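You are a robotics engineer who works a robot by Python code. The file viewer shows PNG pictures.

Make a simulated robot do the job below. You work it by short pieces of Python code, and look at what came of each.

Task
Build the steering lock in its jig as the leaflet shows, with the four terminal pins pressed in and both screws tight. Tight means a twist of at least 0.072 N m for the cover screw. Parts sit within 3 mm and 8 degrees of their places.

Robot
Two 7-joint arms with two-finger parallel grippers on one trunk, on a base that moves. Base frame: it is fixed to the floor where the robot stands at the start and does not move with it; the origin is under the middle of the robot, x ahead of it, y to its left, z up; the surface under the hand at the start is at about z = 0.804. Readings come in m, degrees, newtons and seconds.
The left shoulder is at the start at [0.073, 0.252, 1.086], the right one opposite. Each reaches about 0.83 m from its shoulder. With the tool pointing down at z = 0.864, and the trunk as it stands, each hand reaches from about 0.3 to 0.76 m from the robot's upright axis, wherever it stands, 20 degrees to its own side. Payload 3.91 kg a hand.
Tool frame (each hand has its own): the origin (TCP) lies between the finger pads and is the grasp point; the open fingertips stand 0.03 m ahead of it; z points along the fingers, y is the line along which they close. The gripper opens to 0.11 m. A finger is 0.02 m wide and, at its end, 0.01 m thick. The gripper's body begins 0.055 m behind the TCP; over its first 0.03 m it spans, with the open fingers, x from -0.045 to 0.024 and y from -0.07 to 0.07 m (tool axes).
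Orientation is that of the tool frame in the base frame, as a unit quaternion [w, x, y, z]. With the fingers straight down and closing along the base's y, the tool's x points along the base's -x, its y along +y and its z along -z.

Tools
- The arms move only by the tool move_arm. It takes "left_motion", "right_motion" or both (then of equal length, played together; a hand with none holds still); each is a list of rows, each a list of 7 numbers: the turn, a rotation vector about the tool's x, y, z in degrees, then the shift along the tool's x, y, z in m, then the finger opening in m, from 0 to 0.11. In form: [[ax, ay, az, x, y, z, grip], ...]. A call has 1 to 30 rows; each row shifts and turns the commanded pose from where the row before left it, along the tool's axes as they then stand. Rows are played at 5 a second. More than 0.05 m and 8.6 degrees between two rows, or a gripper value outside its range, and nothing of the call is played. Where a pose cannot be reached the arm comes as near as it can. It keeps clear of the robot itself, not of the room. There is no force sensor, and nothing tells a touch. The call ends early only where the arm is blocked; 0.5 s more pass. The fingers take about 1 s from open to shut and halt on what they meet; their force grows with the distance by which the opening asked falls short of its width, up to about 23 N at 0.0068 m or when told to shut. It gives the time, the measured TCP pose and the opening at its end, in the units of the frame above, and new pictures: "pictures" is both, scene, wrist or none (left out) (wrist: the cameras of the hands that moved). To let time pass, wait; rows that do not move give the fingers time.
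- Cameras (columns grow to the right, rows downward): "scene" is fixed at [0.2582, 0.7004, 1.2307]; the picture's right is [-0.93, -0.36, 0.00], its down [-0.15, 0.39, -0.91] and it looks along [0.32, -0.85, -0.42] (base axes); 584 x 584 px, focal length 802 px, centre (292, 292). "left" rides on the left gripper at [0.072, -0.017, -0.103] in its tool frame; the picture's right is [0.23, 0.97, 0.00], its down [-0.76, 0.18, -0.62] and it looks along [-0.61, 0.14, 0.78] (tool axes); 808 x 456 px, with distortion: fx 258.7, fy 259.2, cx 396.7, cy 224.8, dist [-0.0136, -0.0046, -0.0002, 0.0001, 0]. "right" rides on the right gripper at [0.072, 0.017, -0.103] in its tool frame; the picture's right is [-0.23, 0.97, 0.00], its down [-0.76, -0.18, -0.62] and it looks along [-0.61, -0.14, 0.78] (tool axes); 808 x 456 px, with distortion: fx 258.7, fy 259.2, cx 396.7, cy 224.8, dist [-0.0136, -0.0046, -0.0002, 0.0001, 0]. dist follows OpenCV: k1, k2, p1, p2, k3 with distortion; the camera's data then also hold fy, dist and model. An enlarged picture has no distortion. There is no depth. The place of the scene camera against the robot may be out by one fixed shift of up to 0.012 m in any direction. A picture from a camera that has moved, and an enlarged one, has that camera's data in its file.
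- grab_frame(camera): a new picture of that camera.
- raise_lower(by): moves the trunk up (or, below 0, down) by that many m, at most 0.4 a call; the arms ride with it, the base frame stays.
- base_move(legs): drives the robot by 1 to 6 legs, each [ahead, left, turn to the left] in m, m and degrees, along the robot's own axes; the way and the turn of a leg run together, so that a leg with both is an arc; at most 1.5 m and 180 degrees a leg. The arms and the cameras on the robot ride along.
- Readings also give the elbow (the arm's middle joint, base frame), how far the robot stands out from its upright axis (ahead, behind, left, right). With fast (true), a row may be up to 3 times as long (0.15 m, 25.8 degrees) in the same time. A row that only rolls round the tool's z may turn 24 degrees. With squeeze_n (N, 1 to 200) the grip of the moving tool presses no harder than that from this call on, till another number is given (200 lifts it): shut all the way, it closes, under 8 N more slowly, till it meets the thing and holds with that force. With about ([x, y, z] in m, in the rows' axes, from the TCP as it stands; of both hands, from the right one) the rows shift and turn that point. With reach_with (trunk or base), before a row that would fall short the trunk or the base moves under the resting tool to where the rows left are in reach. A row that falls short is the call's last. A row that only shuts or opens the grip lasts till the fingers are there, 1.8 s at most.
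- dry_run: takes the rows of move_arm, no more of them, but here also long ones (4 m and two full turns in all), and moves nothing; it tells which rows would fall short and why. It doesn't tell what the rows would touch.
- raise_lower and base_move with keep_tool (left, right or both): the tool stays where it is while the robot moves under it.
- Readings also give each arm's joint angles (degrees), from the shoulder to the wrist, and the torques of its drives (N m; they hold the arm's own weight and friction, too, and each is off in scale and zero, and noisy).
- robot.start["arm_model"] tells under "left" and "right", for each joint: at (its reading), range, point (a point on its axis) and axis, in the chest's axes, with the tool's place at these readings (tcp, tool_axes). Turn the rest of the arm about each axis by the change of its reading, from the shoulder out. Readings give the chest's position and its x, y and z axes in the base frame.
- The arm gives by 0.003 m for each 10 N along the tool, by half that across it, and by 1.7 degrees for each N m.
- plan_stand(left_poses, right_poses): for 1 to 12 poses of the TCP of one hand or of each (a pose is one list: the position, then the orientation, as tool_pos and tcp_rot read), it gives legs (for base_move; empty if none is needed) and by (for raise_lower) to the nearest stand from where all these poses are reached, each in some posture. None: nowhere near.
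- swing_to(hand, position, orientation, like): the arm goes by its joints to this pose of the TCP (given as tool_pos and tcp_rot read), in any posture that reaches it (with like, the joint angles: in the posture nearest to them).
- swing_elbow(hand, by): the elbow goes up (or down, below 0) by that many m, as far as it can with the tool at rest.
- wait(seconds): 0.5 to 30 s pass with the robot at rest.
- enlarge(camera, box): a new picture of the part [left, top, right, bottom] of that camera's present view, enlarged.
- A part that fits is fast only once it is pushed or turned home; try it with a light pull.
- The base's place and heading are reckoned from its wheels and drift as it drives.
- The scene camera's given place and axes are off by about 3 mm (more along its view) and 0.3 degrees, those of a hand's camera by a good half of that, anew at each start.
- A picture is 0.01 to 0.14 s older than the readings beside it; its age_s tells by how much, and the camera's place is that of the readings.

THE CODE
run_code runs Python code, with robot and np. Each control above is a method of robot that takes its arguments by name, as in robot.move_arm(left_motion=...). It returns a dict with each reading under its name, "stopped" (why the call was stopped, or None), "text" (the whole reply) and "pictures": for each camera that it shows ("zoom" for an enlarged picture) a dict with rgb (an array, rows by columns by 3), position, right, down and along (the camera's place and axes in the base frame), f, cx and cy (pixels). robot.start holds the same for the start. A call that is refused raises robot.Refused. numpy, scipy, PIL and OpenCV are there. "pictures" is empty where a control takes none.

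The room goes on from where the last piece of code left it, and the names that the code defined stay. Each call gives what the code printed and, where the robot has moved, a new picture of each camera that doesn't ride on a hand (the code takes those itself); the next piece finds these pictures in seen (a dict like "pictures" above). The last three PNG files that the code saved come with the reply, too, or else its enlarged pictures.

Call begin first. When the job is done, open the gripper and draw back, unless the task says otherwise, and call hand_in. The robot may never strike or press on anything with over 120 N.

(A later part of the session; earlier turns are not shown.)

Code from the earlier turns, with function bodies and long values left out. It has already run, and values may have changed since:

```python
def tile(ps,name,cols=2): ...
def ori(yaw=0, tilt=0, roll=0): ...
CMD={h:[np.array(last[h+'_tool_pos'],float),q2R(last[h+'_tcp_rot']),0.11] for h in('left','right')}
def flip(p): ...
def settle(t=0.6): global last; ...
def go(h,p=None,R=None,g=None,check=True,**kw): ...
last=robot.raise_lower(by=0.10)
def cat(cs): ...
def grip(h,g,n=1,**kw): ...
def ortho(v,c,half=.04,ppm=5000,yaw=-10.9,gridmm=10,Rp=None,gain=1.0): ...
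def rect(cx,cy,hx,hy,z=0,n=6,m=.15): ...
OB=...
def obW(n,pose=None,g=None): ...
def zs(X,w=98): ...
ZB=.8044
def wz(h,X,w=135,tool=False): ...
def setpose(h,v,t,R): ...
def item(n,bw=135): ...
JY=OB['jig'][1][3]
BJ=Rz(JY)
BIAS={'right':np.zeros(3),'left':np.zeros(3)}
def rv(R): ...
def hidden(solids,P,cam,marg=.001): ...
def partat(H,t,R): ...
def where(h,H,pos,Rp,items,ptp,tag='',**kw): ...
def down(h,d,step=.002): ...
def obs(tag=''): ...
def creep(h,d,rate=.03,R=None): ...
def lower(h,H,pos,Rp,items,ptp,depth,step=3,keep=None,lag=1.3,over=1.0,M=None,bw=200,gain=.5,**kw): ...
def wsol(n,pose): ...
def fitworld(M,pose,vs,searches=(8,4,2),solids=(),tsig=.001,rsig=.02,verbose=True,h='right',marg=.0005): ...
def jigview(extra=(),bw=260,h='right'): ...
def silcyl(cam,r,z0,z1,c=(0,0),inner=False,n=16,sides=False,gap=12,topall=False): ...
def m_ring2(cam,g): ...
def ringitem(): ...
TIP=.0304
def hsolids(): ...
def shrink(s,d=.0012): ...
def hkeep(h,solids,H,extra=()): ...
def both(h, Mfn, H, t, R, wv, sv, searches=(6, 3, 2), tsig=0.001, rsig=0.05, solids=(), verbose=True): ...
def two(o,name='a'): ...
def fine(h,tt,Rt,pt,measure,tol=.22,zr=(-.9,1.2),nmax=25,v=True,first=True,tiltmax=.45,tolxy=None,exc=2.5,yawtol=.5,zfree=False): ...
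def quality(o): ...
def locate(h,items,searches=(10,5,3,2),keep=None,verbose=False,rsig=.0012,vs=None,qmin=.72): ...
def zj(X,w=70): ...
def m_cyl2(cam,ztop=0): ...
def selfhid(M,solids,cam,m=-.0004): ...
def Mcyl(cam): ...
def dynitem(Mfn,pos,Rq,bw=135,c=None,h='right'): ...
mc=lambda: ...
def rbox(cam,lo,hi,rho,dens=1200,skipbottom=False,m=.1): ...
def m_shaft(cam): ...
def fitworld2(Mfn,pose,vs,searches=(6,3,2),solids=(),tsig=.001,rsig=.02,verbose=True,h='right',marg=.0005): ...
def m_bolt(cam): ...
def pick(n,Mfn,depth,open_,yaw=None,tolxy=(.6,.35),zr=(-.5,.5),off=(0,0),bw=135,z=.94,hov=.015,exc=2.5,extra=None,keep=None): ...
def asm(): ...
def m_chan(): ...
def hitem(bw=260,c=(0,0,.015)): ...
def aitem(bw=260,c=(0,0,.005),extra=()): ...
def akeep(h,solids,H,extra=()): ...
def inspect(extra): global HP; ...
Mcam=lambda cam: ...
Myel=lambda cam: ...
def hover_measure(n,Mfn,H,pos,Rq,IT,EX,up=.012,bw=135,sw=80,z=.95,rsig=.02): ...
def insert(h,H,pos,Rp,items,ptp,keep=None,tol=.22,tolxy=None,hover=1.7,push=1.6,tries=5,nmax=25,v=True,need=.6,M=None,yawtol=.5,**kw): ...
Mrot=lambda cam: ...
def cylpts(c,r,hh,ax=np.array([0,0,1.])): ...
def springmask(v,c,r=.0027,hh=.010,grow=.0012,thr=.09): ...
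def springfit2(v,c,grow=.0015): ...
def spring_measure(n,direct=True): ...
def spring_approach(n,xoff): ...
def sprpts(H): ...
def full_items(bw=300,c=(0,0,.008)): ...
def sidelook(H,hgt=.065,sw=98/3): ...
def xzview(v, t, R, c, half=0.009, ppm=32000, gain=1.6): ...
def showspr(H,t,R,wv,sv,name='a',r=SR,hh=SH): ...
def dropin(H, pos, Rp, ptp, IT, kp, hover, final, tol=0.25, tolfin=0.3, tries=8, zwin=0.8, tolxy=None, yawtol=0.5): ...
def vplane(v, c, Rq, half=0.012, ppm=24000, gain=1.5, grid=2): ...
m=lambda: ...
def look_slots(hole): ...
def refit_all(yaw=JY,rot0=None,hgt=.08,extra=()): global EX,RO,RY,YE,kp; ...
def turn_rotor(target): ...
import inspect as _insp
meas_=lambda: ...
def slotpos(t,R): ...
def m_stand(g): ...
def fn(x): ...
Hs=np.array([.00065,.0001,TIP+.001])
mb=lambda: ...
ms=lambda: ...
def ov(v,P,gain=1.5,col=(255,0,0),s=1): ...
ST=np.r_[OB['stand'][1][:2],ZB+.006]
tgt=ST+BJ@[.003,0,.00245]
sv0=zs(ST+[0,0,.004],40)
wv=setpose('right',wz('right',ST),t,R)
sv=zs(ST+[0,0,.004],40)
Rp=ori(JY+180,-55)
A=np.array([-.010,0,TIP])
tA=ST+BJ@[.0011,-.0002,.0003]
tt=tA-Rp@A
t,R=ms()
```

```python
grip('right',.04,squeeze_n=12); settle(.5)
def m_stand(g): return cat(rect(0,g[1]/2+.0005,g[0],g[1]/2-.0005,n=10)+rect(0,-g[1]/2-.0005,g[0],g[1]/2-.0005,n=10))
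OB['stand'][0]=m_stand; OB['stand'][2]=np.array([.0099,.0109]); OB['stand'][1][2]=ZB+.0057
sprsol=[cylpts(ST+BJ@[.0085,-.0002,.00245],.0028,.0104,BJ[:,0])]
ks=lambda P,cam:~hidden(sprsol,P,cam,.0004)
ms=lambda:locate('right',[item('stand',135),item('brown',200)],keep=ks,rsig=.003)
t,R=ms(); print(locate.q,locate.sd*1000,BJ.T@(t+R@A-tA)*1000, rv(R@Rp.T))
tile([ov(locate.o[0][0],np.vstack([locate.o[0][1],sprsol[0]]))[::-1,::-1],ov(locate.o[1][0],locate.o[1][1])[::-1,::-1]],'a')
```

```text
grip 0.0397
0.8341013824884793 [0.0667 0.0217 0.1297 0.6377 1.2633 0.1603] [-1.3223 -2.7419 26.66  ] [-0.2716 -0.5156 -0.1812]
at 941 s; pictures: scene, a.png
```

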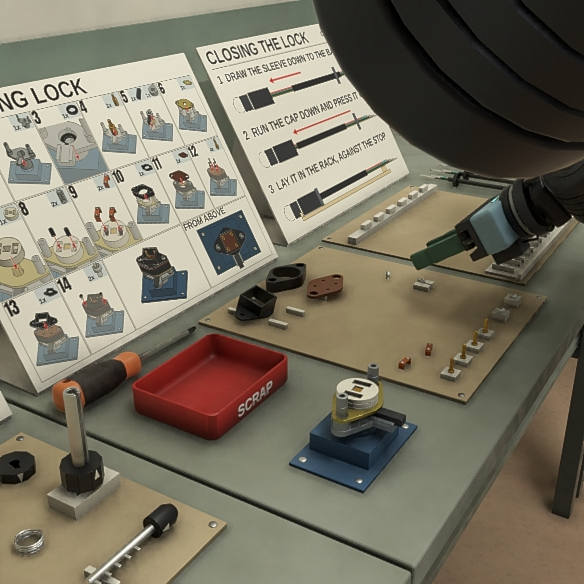

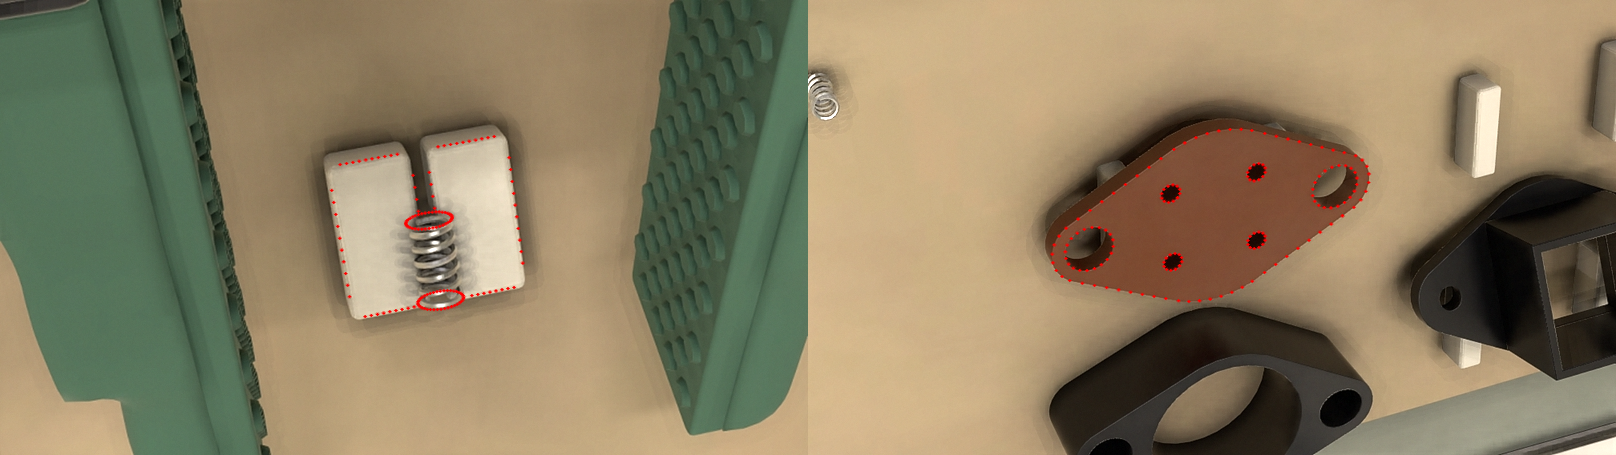

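```python
go('right',CMD['right'][0]+BJ@[.0013,.0027,-.015],step=.008,v=False); settle(.5)
t,R=ms(); BIAS['right']=t-CMD['right'][0]; print(locate.q,BJ.T@(t+R@A-tA)*1000)
t,R,ok=fine('right',tt+[0,0,.003],Rp,A,ms,tol=.6,zr=(-.7,.7)); print(locate.q,BJ.T@(t+R@A-tA)*1000)
grip('right',.014,squeeze_n=8); settle(.5)
sv=zs(ST+[0,0,.004],40); w=last['right_grip_width']
def padpts(t,R,w,sides=(1,-1)):
    P=[]
    for s in sides:
        for y in (w/2,w/2+.010):
            P+=[[x,s*y,TIP] for x in np.linspace(-.01,.01,21)]+[[sx*.01,s*y,z] for z in np.linspace(TIP-.02,TIP,21) for sx in(-1,1)]
    return np.array(P)@R.T+t
wv=setpose('right',wz('right',ST),t,R)
tile([ov(sv,np.vstack([padpts(t,R,w),obW('stand')[0]]),s=1.5),ov(wv,padpts(t,R,w))[::-1,::-1]],'a')
```

```text
0.815668202764977 [-0.0893  0.4289 11.7816]
fine True iters 2 e [ 0.15 -0.05  0.18] rot [ 0.03 -0.   -0.18]
0.7741935483870968 [0.1533 0.0514 3.1804]
grip 0.0162
at 948 s; pictures: scene, a.png
```

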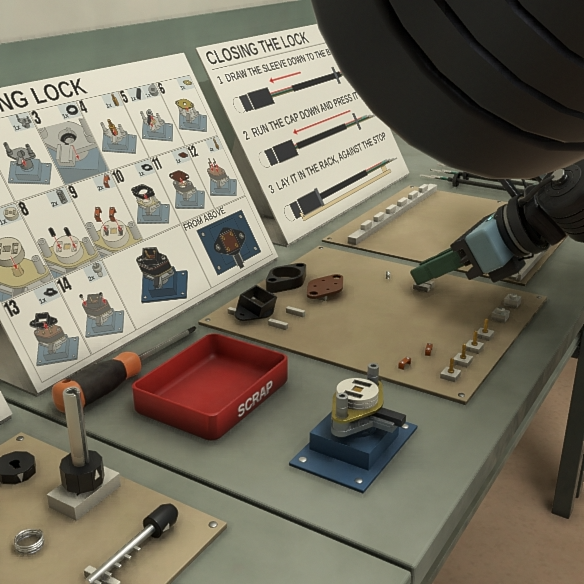

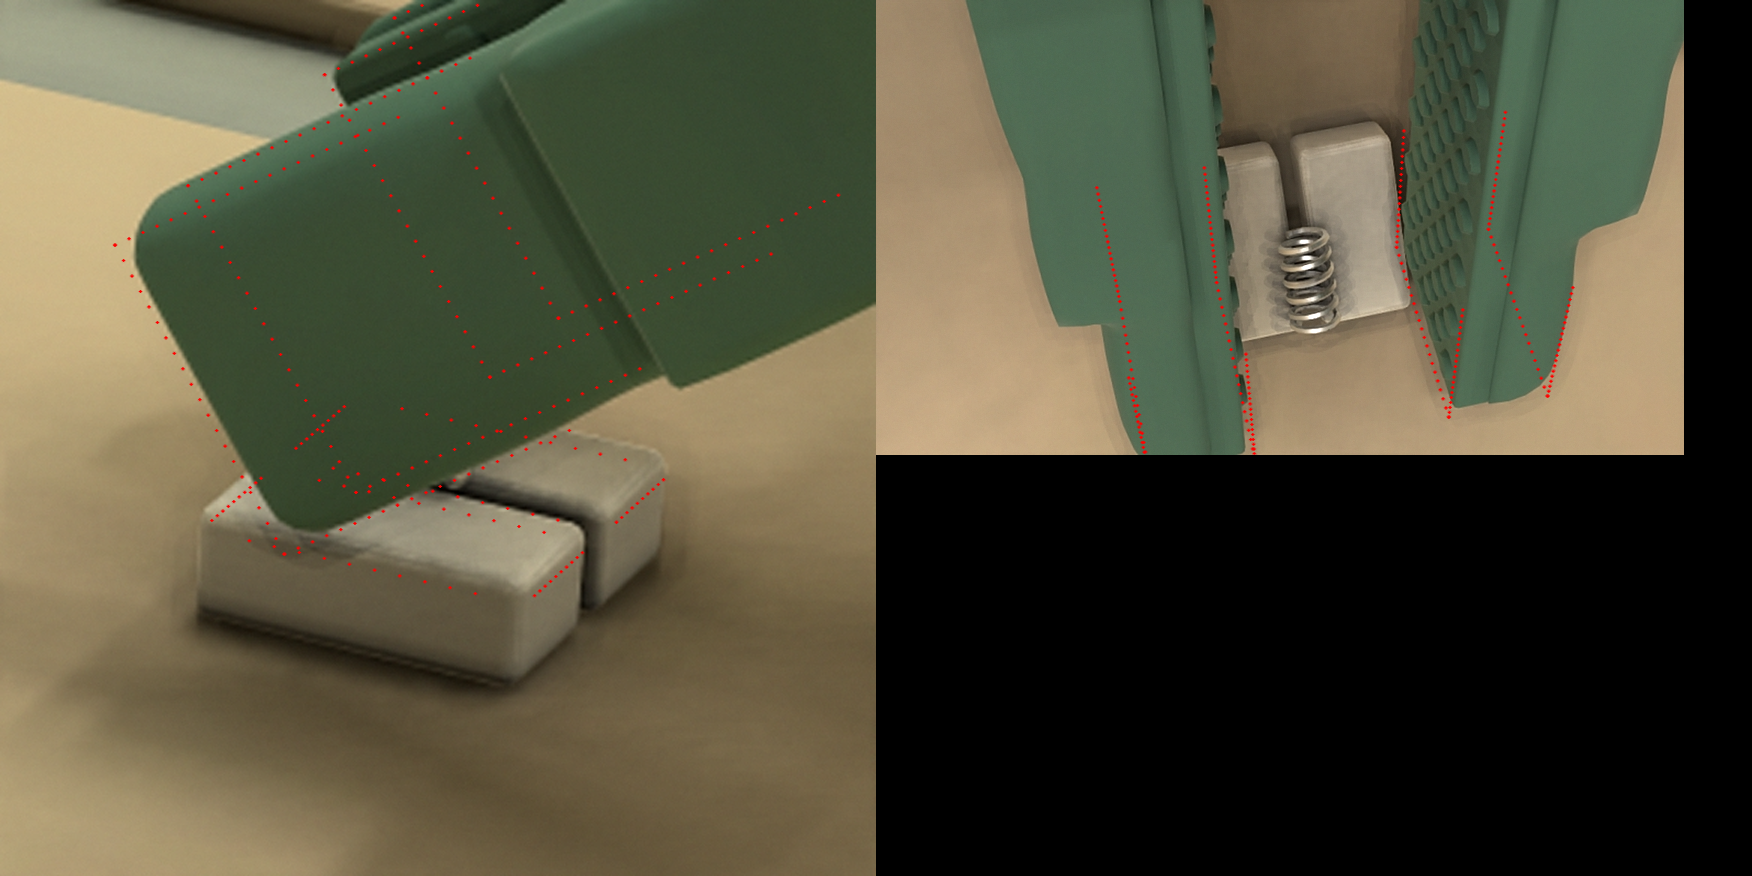

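```python
t,R,ok=fine('right',tt,Rp,A,ms,tolxy=(1.,.35),zr=(-1.,0.15),nmax=14); print(locate.q,BJ.T@(t+R@A-tA)*1000); print(fine.log.round(2))
sv=zs(ST+[0,0,.004],40); w=last['right_grip_width']; wv=setpose('right',wz('right',ST),t,R)
tile([ov(sv,np.vstack([padpts(t,R,w),obW('stand')[0]]),s=1.5),ov(wv,padpts(t,R,w))[::-1,::-1]],'a')
```

```text
STOPPED stopped in row 2 (right hand): the arm was blocked; the commanded pose is now the measured one
fine False iters 14 e [ 0.13 -0.05  1.85] rot [-0.38 -0.62 -0.22]
0.9520958083832335 [0.1368 0.0326 1.8504]
[[-0.6   0.39  2.43]
 [-0.62  2.29  1.8 ]
 [-1.15  1.41  1.81]
 [-1.23  1.32  1.84]
 [-1.2   1.37  1.68]
 [-1.18  1.37  1.69]
 [-1.2   1.36  1.8 ]
 [-1.21  1.38  1.76]
 [-1.22  1.35  1.76]
 [-1.14  1.36  1.64]
 [-1.22  1.36  1.78]
 [-0.71  1.1   1.24]
 [-1.19  1.39  1.73]
 [-1.32  2.16  2.16]
 [ 0.13 -0.05  1.85]]
at 964 s; pictures: scene, a.png
```

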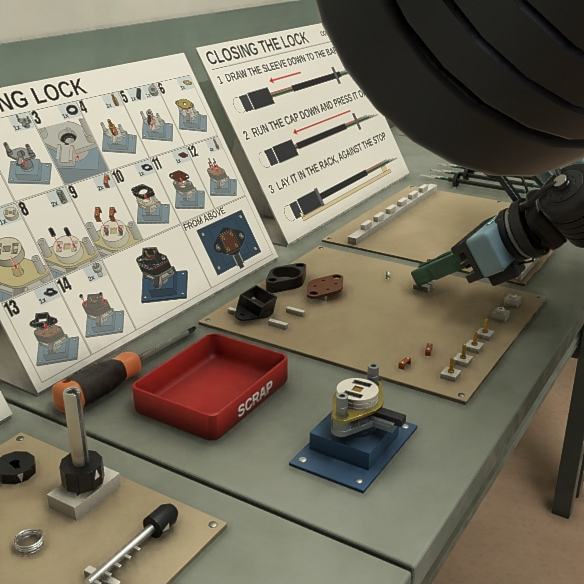

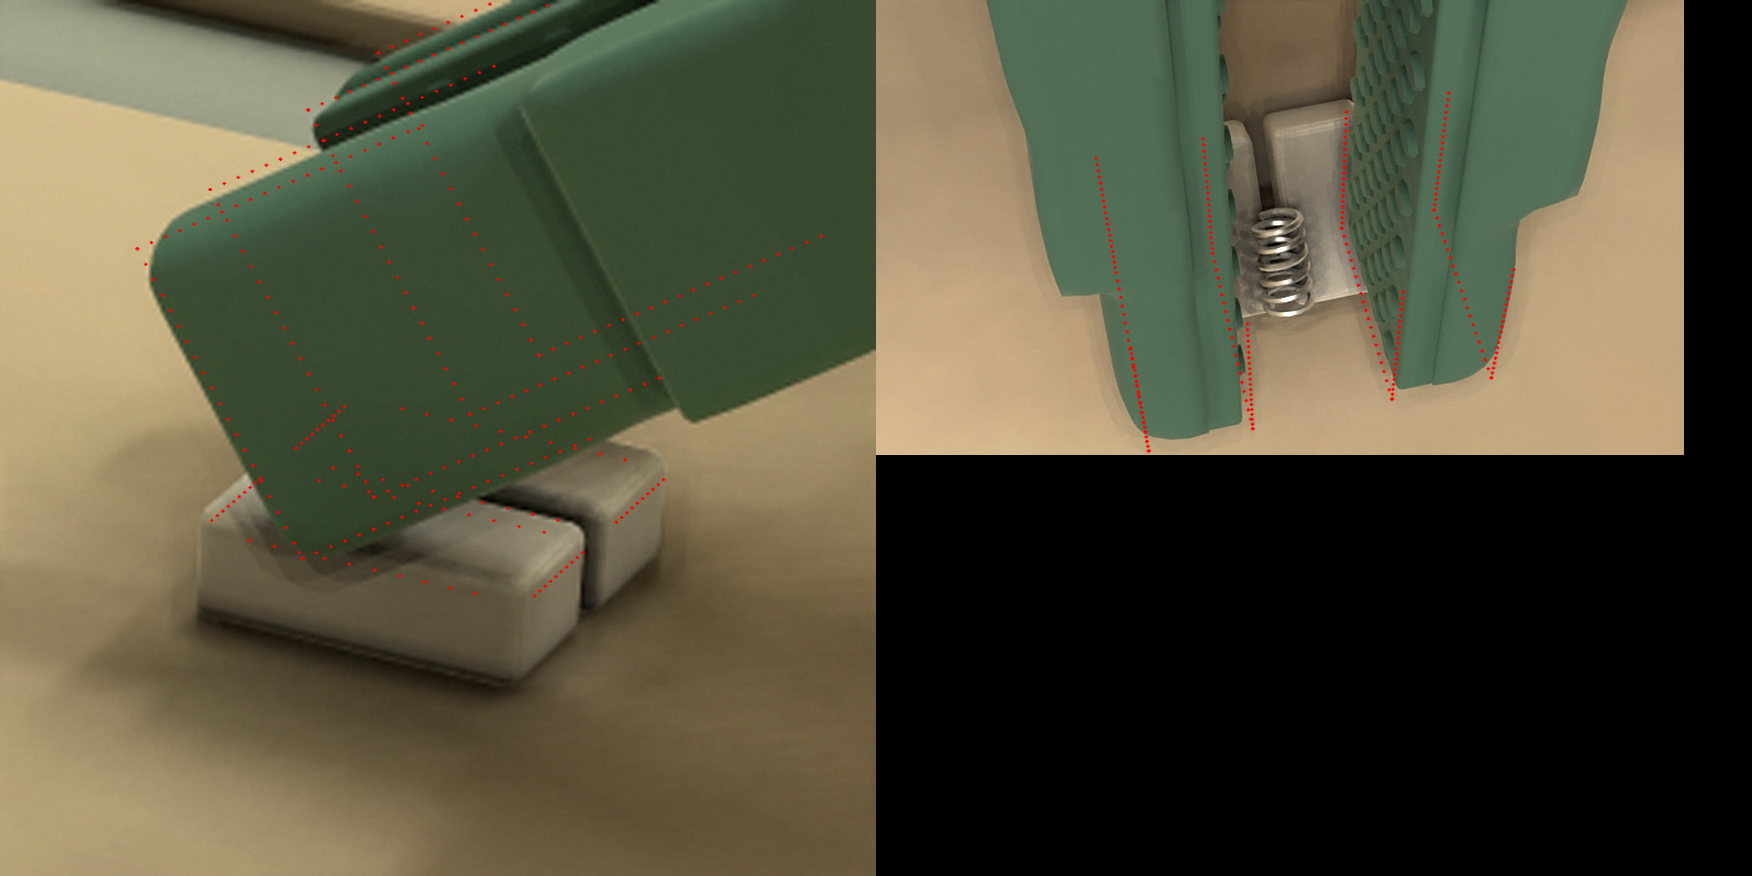

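```python
print({k:robot.start[k] for k in robot.start if 'robot x' in k or 'chest' in k})
src=_insp.getsource(fine)
src=src.replace("pt=np.array(pt); goal=tt+Rt@pt; hist=[]; log=[]","pt=np.array(pt); goal=tt+Rt@pt; hist=[]; log=[]; b0=BIAS[h].copy(); fine.contact=False")
src=src.replace("hist.append(t-p); BIAS[h]=np.mean(hist[-4:],0); log.append(e)",
"""log.append(e)
        if k==0 and np.linalg.norm(t-p-b0)>.003 and not fine.strict: b0=t-p
        dev=(t-p-b0)*1000
        if dev[2]>2.7 or np.linalg.norm(dev)>4:
            print('fine: CONTACT? dev',dev.round(1),'e',e.round(2)); go(h,t-b0+[0,0,.0005],v=False,check=False); settle(.5); BIAS[h]=b0; fine.contact=True; fine.log=np.array(log)
            t,R=measure(); return t,R,False
        hist.append(t-p); BIAS[h]=np.mean(hist[-4:],0)""")
FINE_SRC=src; exec(src,globals()); fine.strict=False
BIAS['right']=np.array([0,.0005,.001])
go('right',CMD['right'][0]+[0,0,.003],Rp,v=False,check=False); settle(.5)
go('right',CMD['right'][0]+BJ@[-.0012,0,0],v=False,check=False); settle(.5)
grip('right',.04,squeeze_n=12); settle(.5)
t,R=ms(); print(locate.q,locate.sd*1000,BJ.T@(t+R@A-tA)*1000, rv(R@Rp.T))
sv=zs(ST+[0,0,.004],40); w=last['right_grip_width']; wv=setpose('right',wz('right',ST),t,R)
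tile([ov(sv,np.vstack([padpts(t,R,w),obW('stand')[0]]),s=1.5),ov(wv,np.vstack([padpts(t,R,w),obW('stand')[0],sprsol[0]]))[::-1,::-1]],'a')
```

```text
{'robot x, y, heading': [0.0012, 0.0042, -0.0], 'chest position': [0.0559, 0.0003, 1.097], 'chest axes': [[0.8595, 0.0, -0.5112], [0.0, 1.0, 0.0], [0.5112, 0.0, 0.8595]]}
grip 0.0398
0.783410138248848 [0.1006 0.0297 0.1808 0.7212 1.8963 0.2545] [1.8881 0.9276 0.8966] [-0.0506 -0.354   0.3235]
at 968 s; pictures: scene, a.png
```

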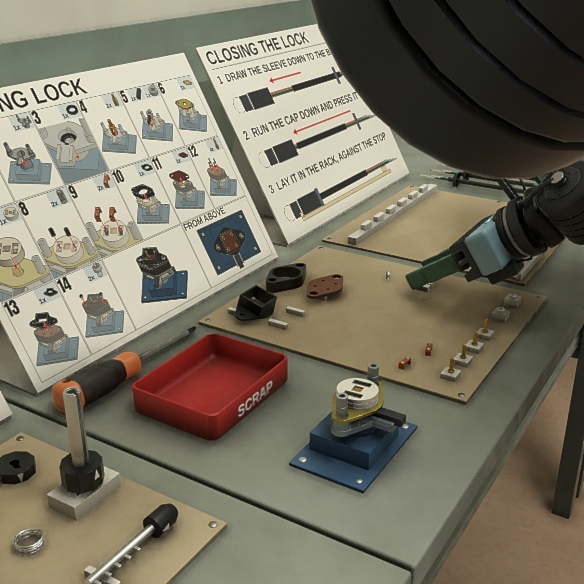

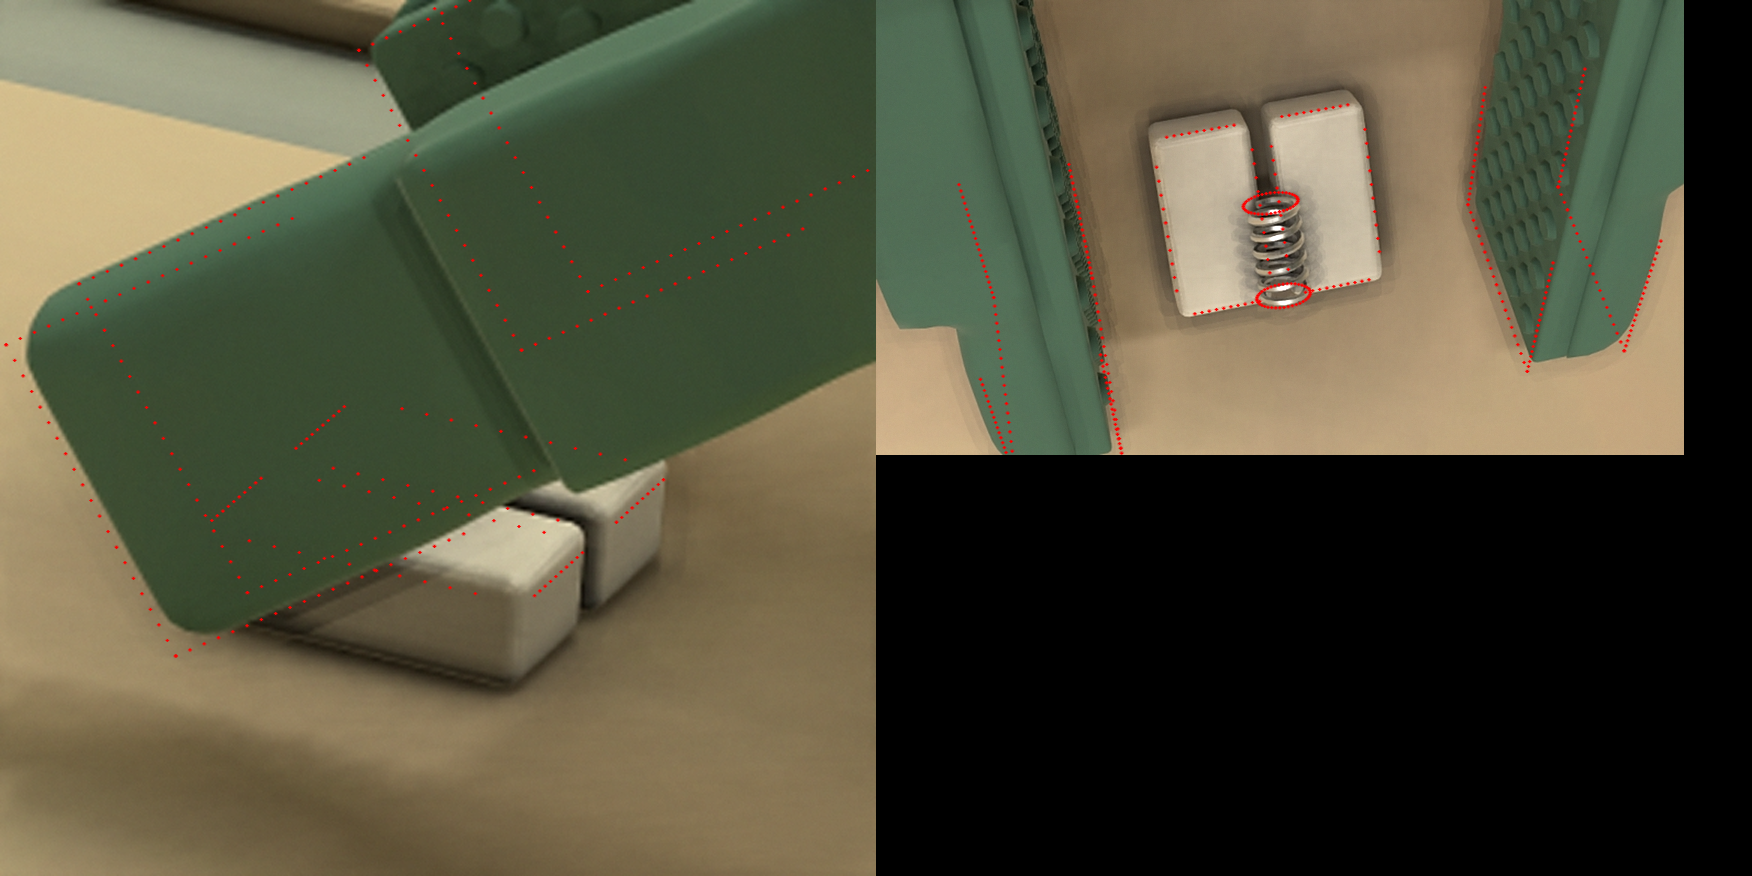

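```python
BIAS['right']=t-CMD['right'][0]
t,R,ok=fine('right',tt,Rp,A,ms,tolxy=(.6,.3),zr=(-.1,.6),nmax=20,first=False); print(locate.q,BJ.T@(t+R@A-tA)*1000); print(fine.log.round(2))
if ok:
    grip('right',.010,squeeze_n=4); settle(1.5); w=last['right_grip_width']; print(w)
sv=zs(ST+[0,0,.004],40); w=last['right_grip_width']; wv=setpose('right',wz('right',ST),t,R)
tile([ov(sv,np.vstack([padpts(t,R,w),obW('stand')[0]]),s=1.5),ov(wv,np.vstack([padpts(t,R,w),obW('stand')[0],sprsol[0]]))[::-1,::-1]],'a')
```

```text
fine True iters 8 e [-0.14 -0.2   0.14] rot [-0.03  0.02  0.32]
0.8341013824884793 [ 0.0076 -0.2457  0.1394]
[[ 2.08 -0.33  0.89]
 [ 0.9  -0.62  1.19]
 [-0.77 -0.63  0.68]
 [-0.37  1.14  0.13]
 [-0.65  0.02  0.53]
 [ 0.81  1.08 -0.24]
 [-0.05 -0.67  0.91]
 [ 0.1   0.39 -0.2 ]
 [-0.14 -0.2   0.14]]
grip 0.0217
0.0217
at 980 s; pictures: scene, a.png
```

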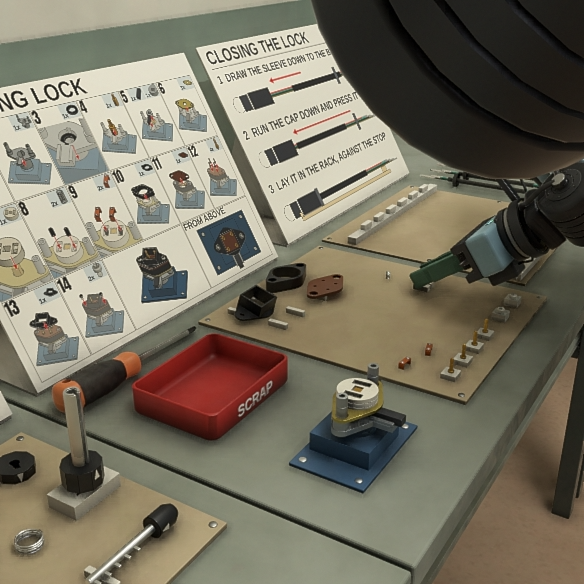

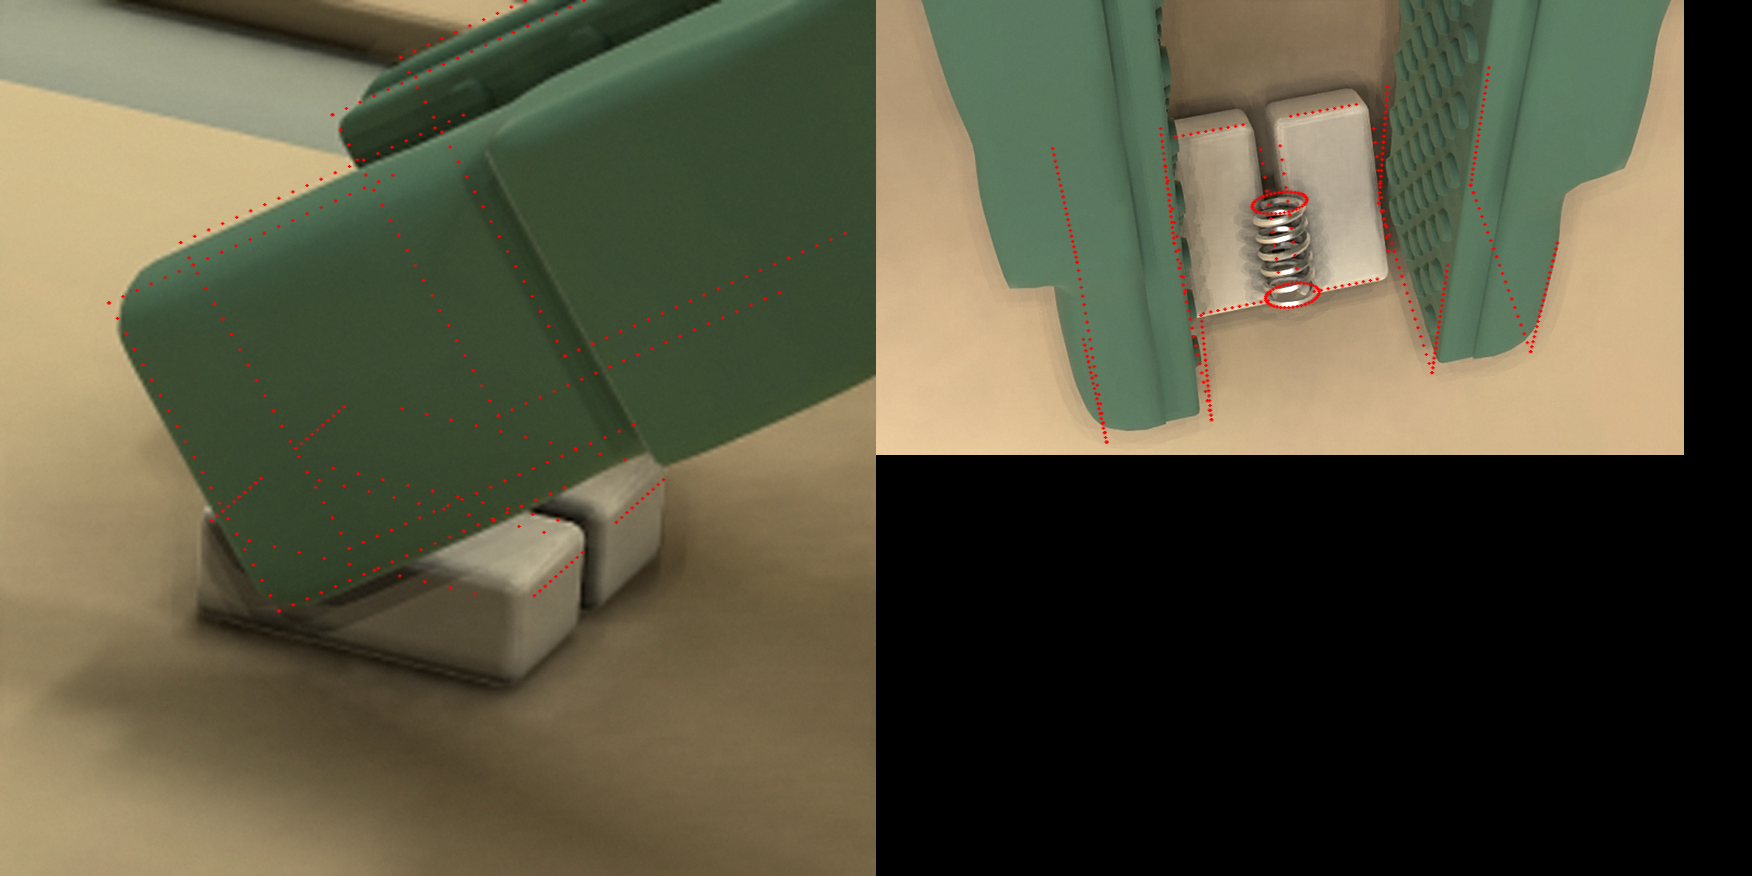

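```python
grip('right',.04,squeeze_n=12); settle(.5)
t0,R0_=ms(); print(BJ.T@(t0+R0_@A-tA)*1000)
go('right',CMD['right'][0]+[0,0,.0008],v=False,check=False); settle(.5)
t,R=ms(); print(BJ.T@(t+R@A-tA)*1000)
grip('right',.010,squeeze_n=4); settle(1.5); w=last['right_grip_width']; print(w)
sv=zs(ST+[0,0,.004],40); w=last['right_grip_width']; wv=setpose('right',wz('right',ST),t,R)
tile([ov(sv,np.vstack([padpts(t,R,w),obW('stand')[0]]),s=1.5),ov(wv,np.vstack([padpts(t,R,w),obW('stand')[0],sprsol[0]]))[::-1,::-1]],'a')
```

```text
grip 0.0398
[ 0.1594  0.1068 -0.2226]
[0.0296 0.0307 0.1369]
grip 0.0222
0.0222
at 985 s; pictures: scene, a.png
```

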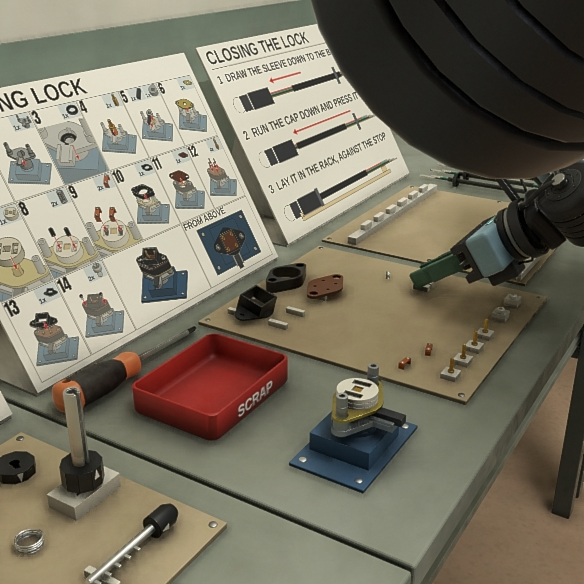

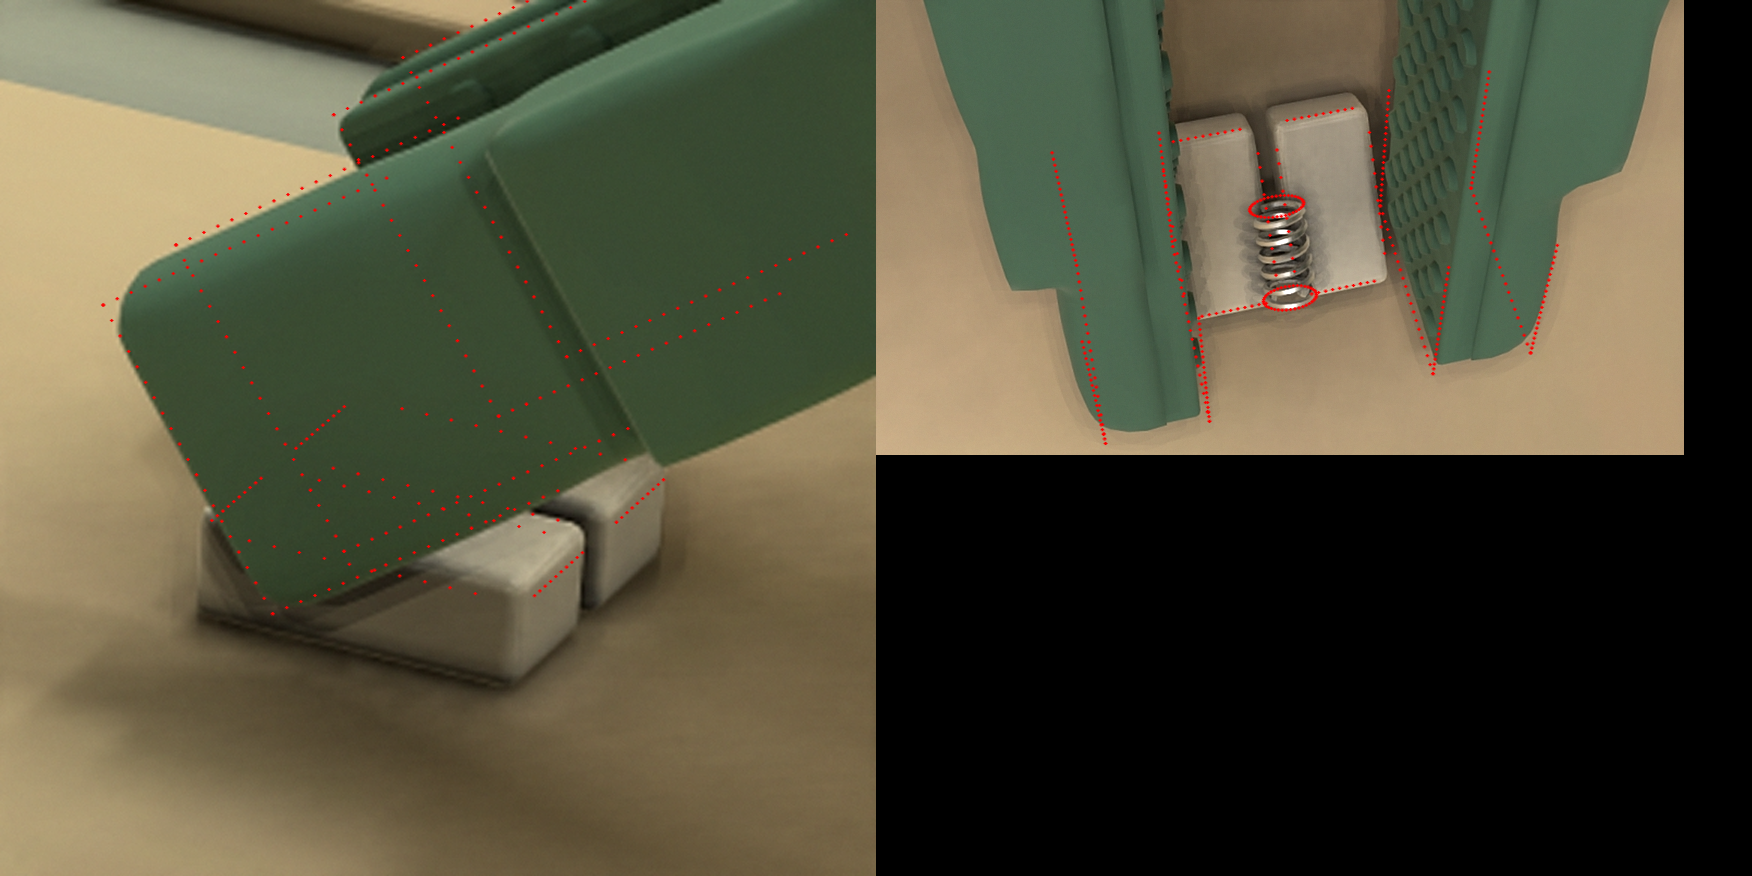

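```python
grip('right',.04,squeeze_n=12); settle(.5)
t,R,ok=fine('right',tt+BJ@[-.0008,0,.0022],Rp,A,ms,tolxy=(.6,.3),zr=(-.35,.45),nmax=20); print(locate.q,BJ.T@(t+R@A-tA)*1000); print(fine.log.round(2))
grip('right',.010,squeeze_n=4); settle(1.5); w=last['right_grip_width']; print(w)
sv=zs(ST+[0,0,.004],40); w=last['right_grip_width']; wv=setpose('right',wz('right',ST),t,R)
tile([ov(sv,np.vstack([padpts(t,R,w),obW('stand')[0]]),s=1.5),ov(wv,np.vstack([padpts(t,R,w),obW('stand')[0],sprsol[0]]))[::-1,::-1]],'a')
```

```text
grip 0.0398
fine True iters 5 e [ 0.44 -0.57 -0.27] rot [-0.01  0.04 -0.04]
0.8571428571428571 [-0.1132 -0.2106  1.9314]
[[-0.33 -0.48 -0.1 ]
 [ 0.71  0.28 -0.92]
 [-0.64 -0.29  0.58]
 [-0.76 -0.31  0.84]
 [-1.04  0.75  0.16]
 [ 0.44 -0.57 -0.27]]
grip 0.0099
0.0099
at 997 s; pictures: scene, a.png
```

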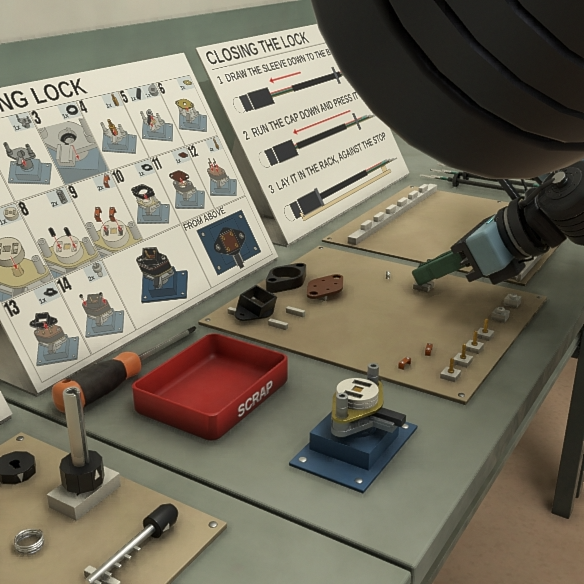

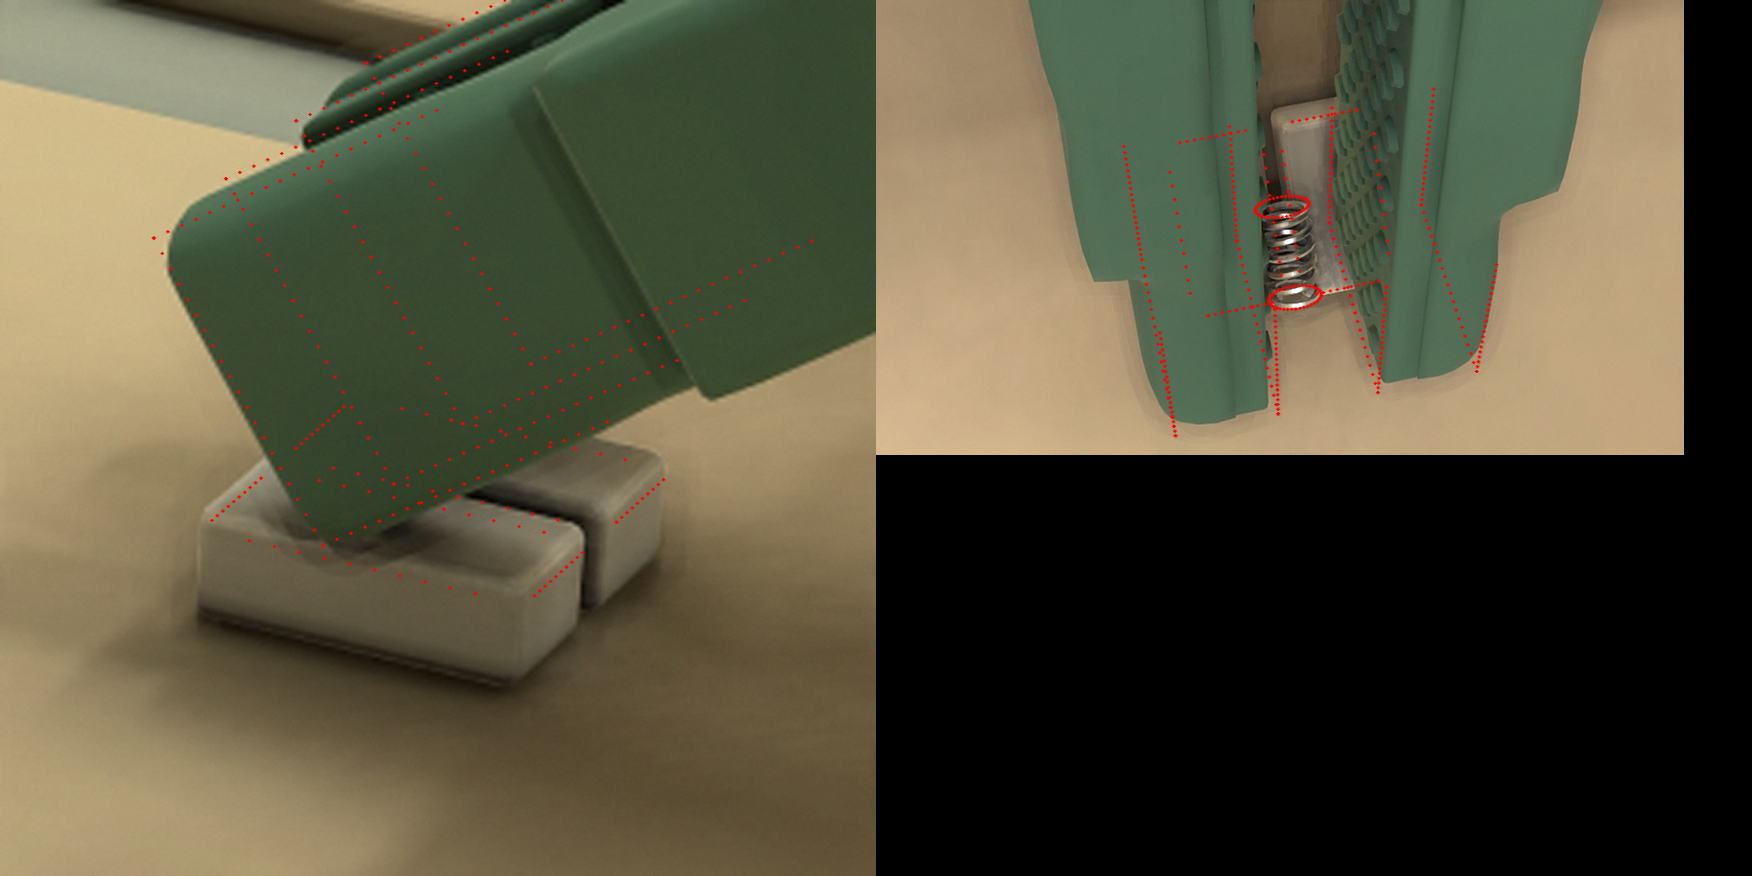

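```python
grip('right',.0037,squeeze_n=4); settle(1.); w=last['right_grip_width']; print(w)
wv0=setpose('right',wz('right',ST),t,R)
if w>.0044:
    go('right',CMD['right'][0]+[0,0,.006],step=.003,v=False,check=False); settle(.5); print(last['right_grip_width'])
sv=zs(ST+[0,0,.008],40); wv=wz('right',ST)
tile([np.vstack([flip(wv0),flip(wv)]),sv],'a')
```

```text
grip 0.005
0.005
0.005
at 1000 s; pictures: scene, a.png
```

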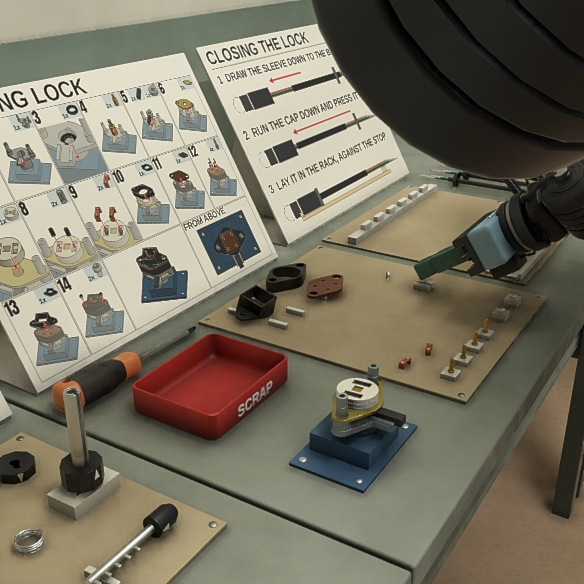

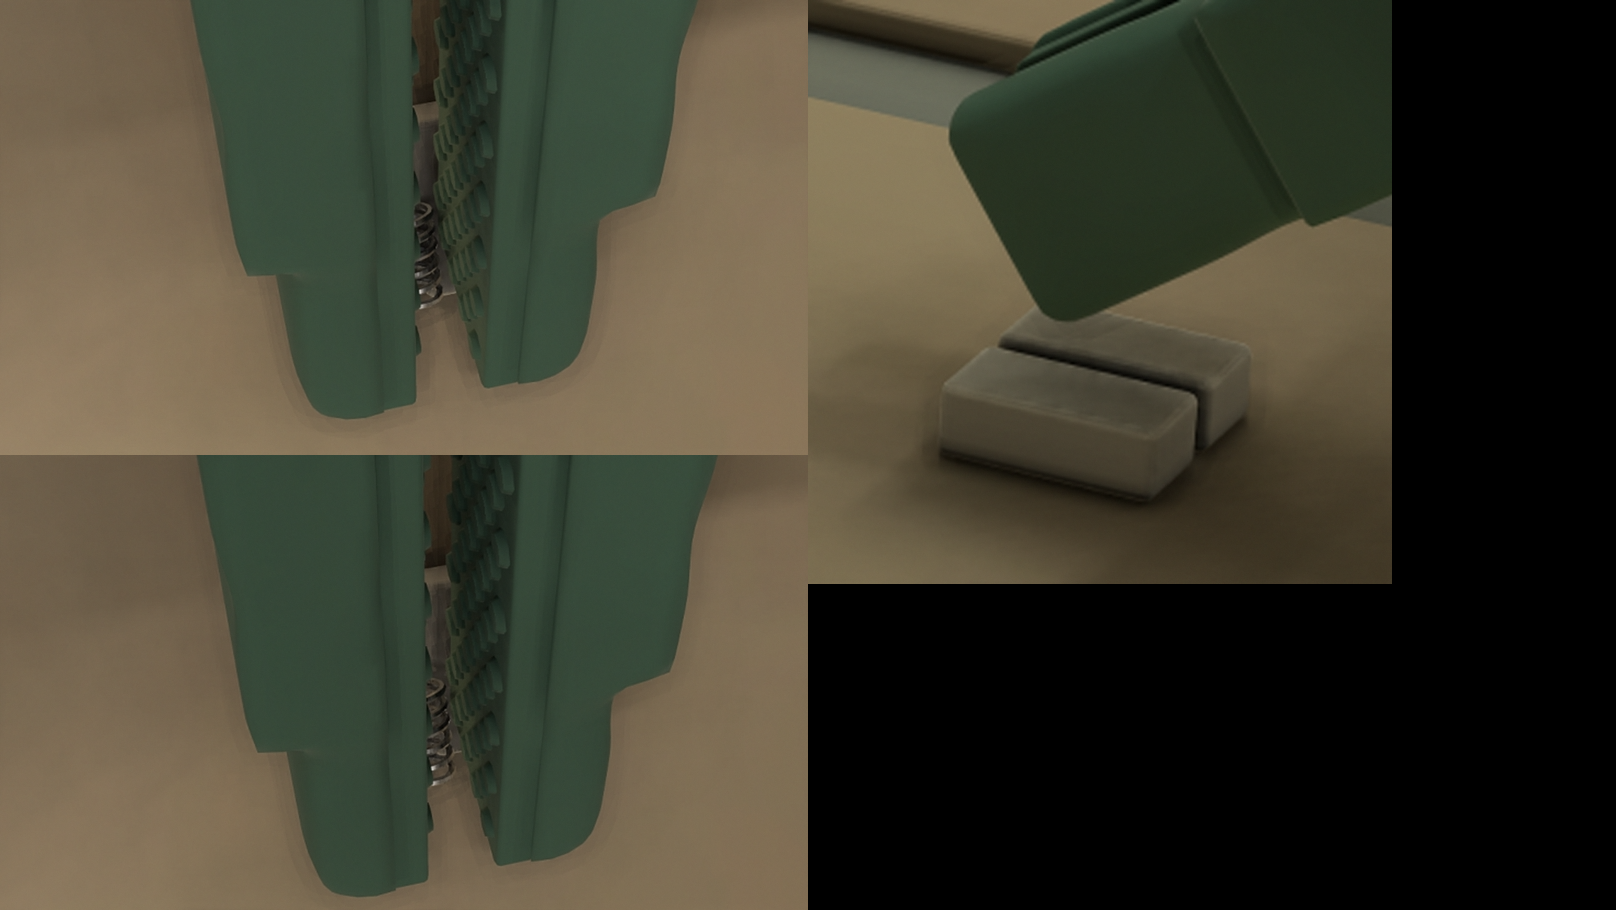

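```python
Hf=np.array([-.0042,.0001,.0350]); Hax=np.array([np.cos(np.radians(55)),0,np.sin(np.radians(55))])
go('right',CMD['right'][0]+[0,0,.08],step=.015,v=False)
go('right',np.array([.433,-.2224,.93]),ori(JY+180,0),astep=5,v=False)
go('right',R=ori(JY+90,0),v=False)
Rq=ori(JY+90,33); tF=ST+BJ@[0,-.0062,0]; tq=tF-Rq@Hf
go('right',tq+[0,0,.07],Rq,astep=5,v=False)
go('right',tq+[0,0,.016],Rq,step=.012,v=False); settle(.5); print(last['right_grip_width'],last['right_joint angles'])
ms2=lambda:locate('right',[item('stand',135),item('brown',200),item('pin4',135)],rsig=.003)
t,R=ms2(); print(locate.q,locate.sd*1000,BJ.T@(t+R@Hf-tF)*1000,rv(R@Rq.T))
def sprP(t,R): return cylpts(t+R@Hf,.00265,.010,R@Hax)[::2]
sv=zs(ST+[0,0,.012],40); w=last['right_grip_width']; wv=setpose('right',wz('right',ST+[0,0,.01]),t,R)
tile([ov(sv,np.vstack([sprP(t,R),obW('stand')[0]]),s=1.5),ov(wv,np.vstack([sprP(t,R),obW('stand')[0]]))[::-1,::-1]],'a')
tile([ov(o[0],o[1])[::-1,::-1] for o in locate.o[1:]],'b')
```

```text
0.005 [94.4, 65.3, -102.0, 109.2, 99.8, -41.3, -47.2]
0.8398058252427184 [0.0731 0.1679 0.0919 0.5204 0.5206 0.6177] [ 3.8975 -0.5439 13.9718] [0.1398 0.1168 0.3689]
at 1011 s; pictures: scene, a.png, b.png
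```

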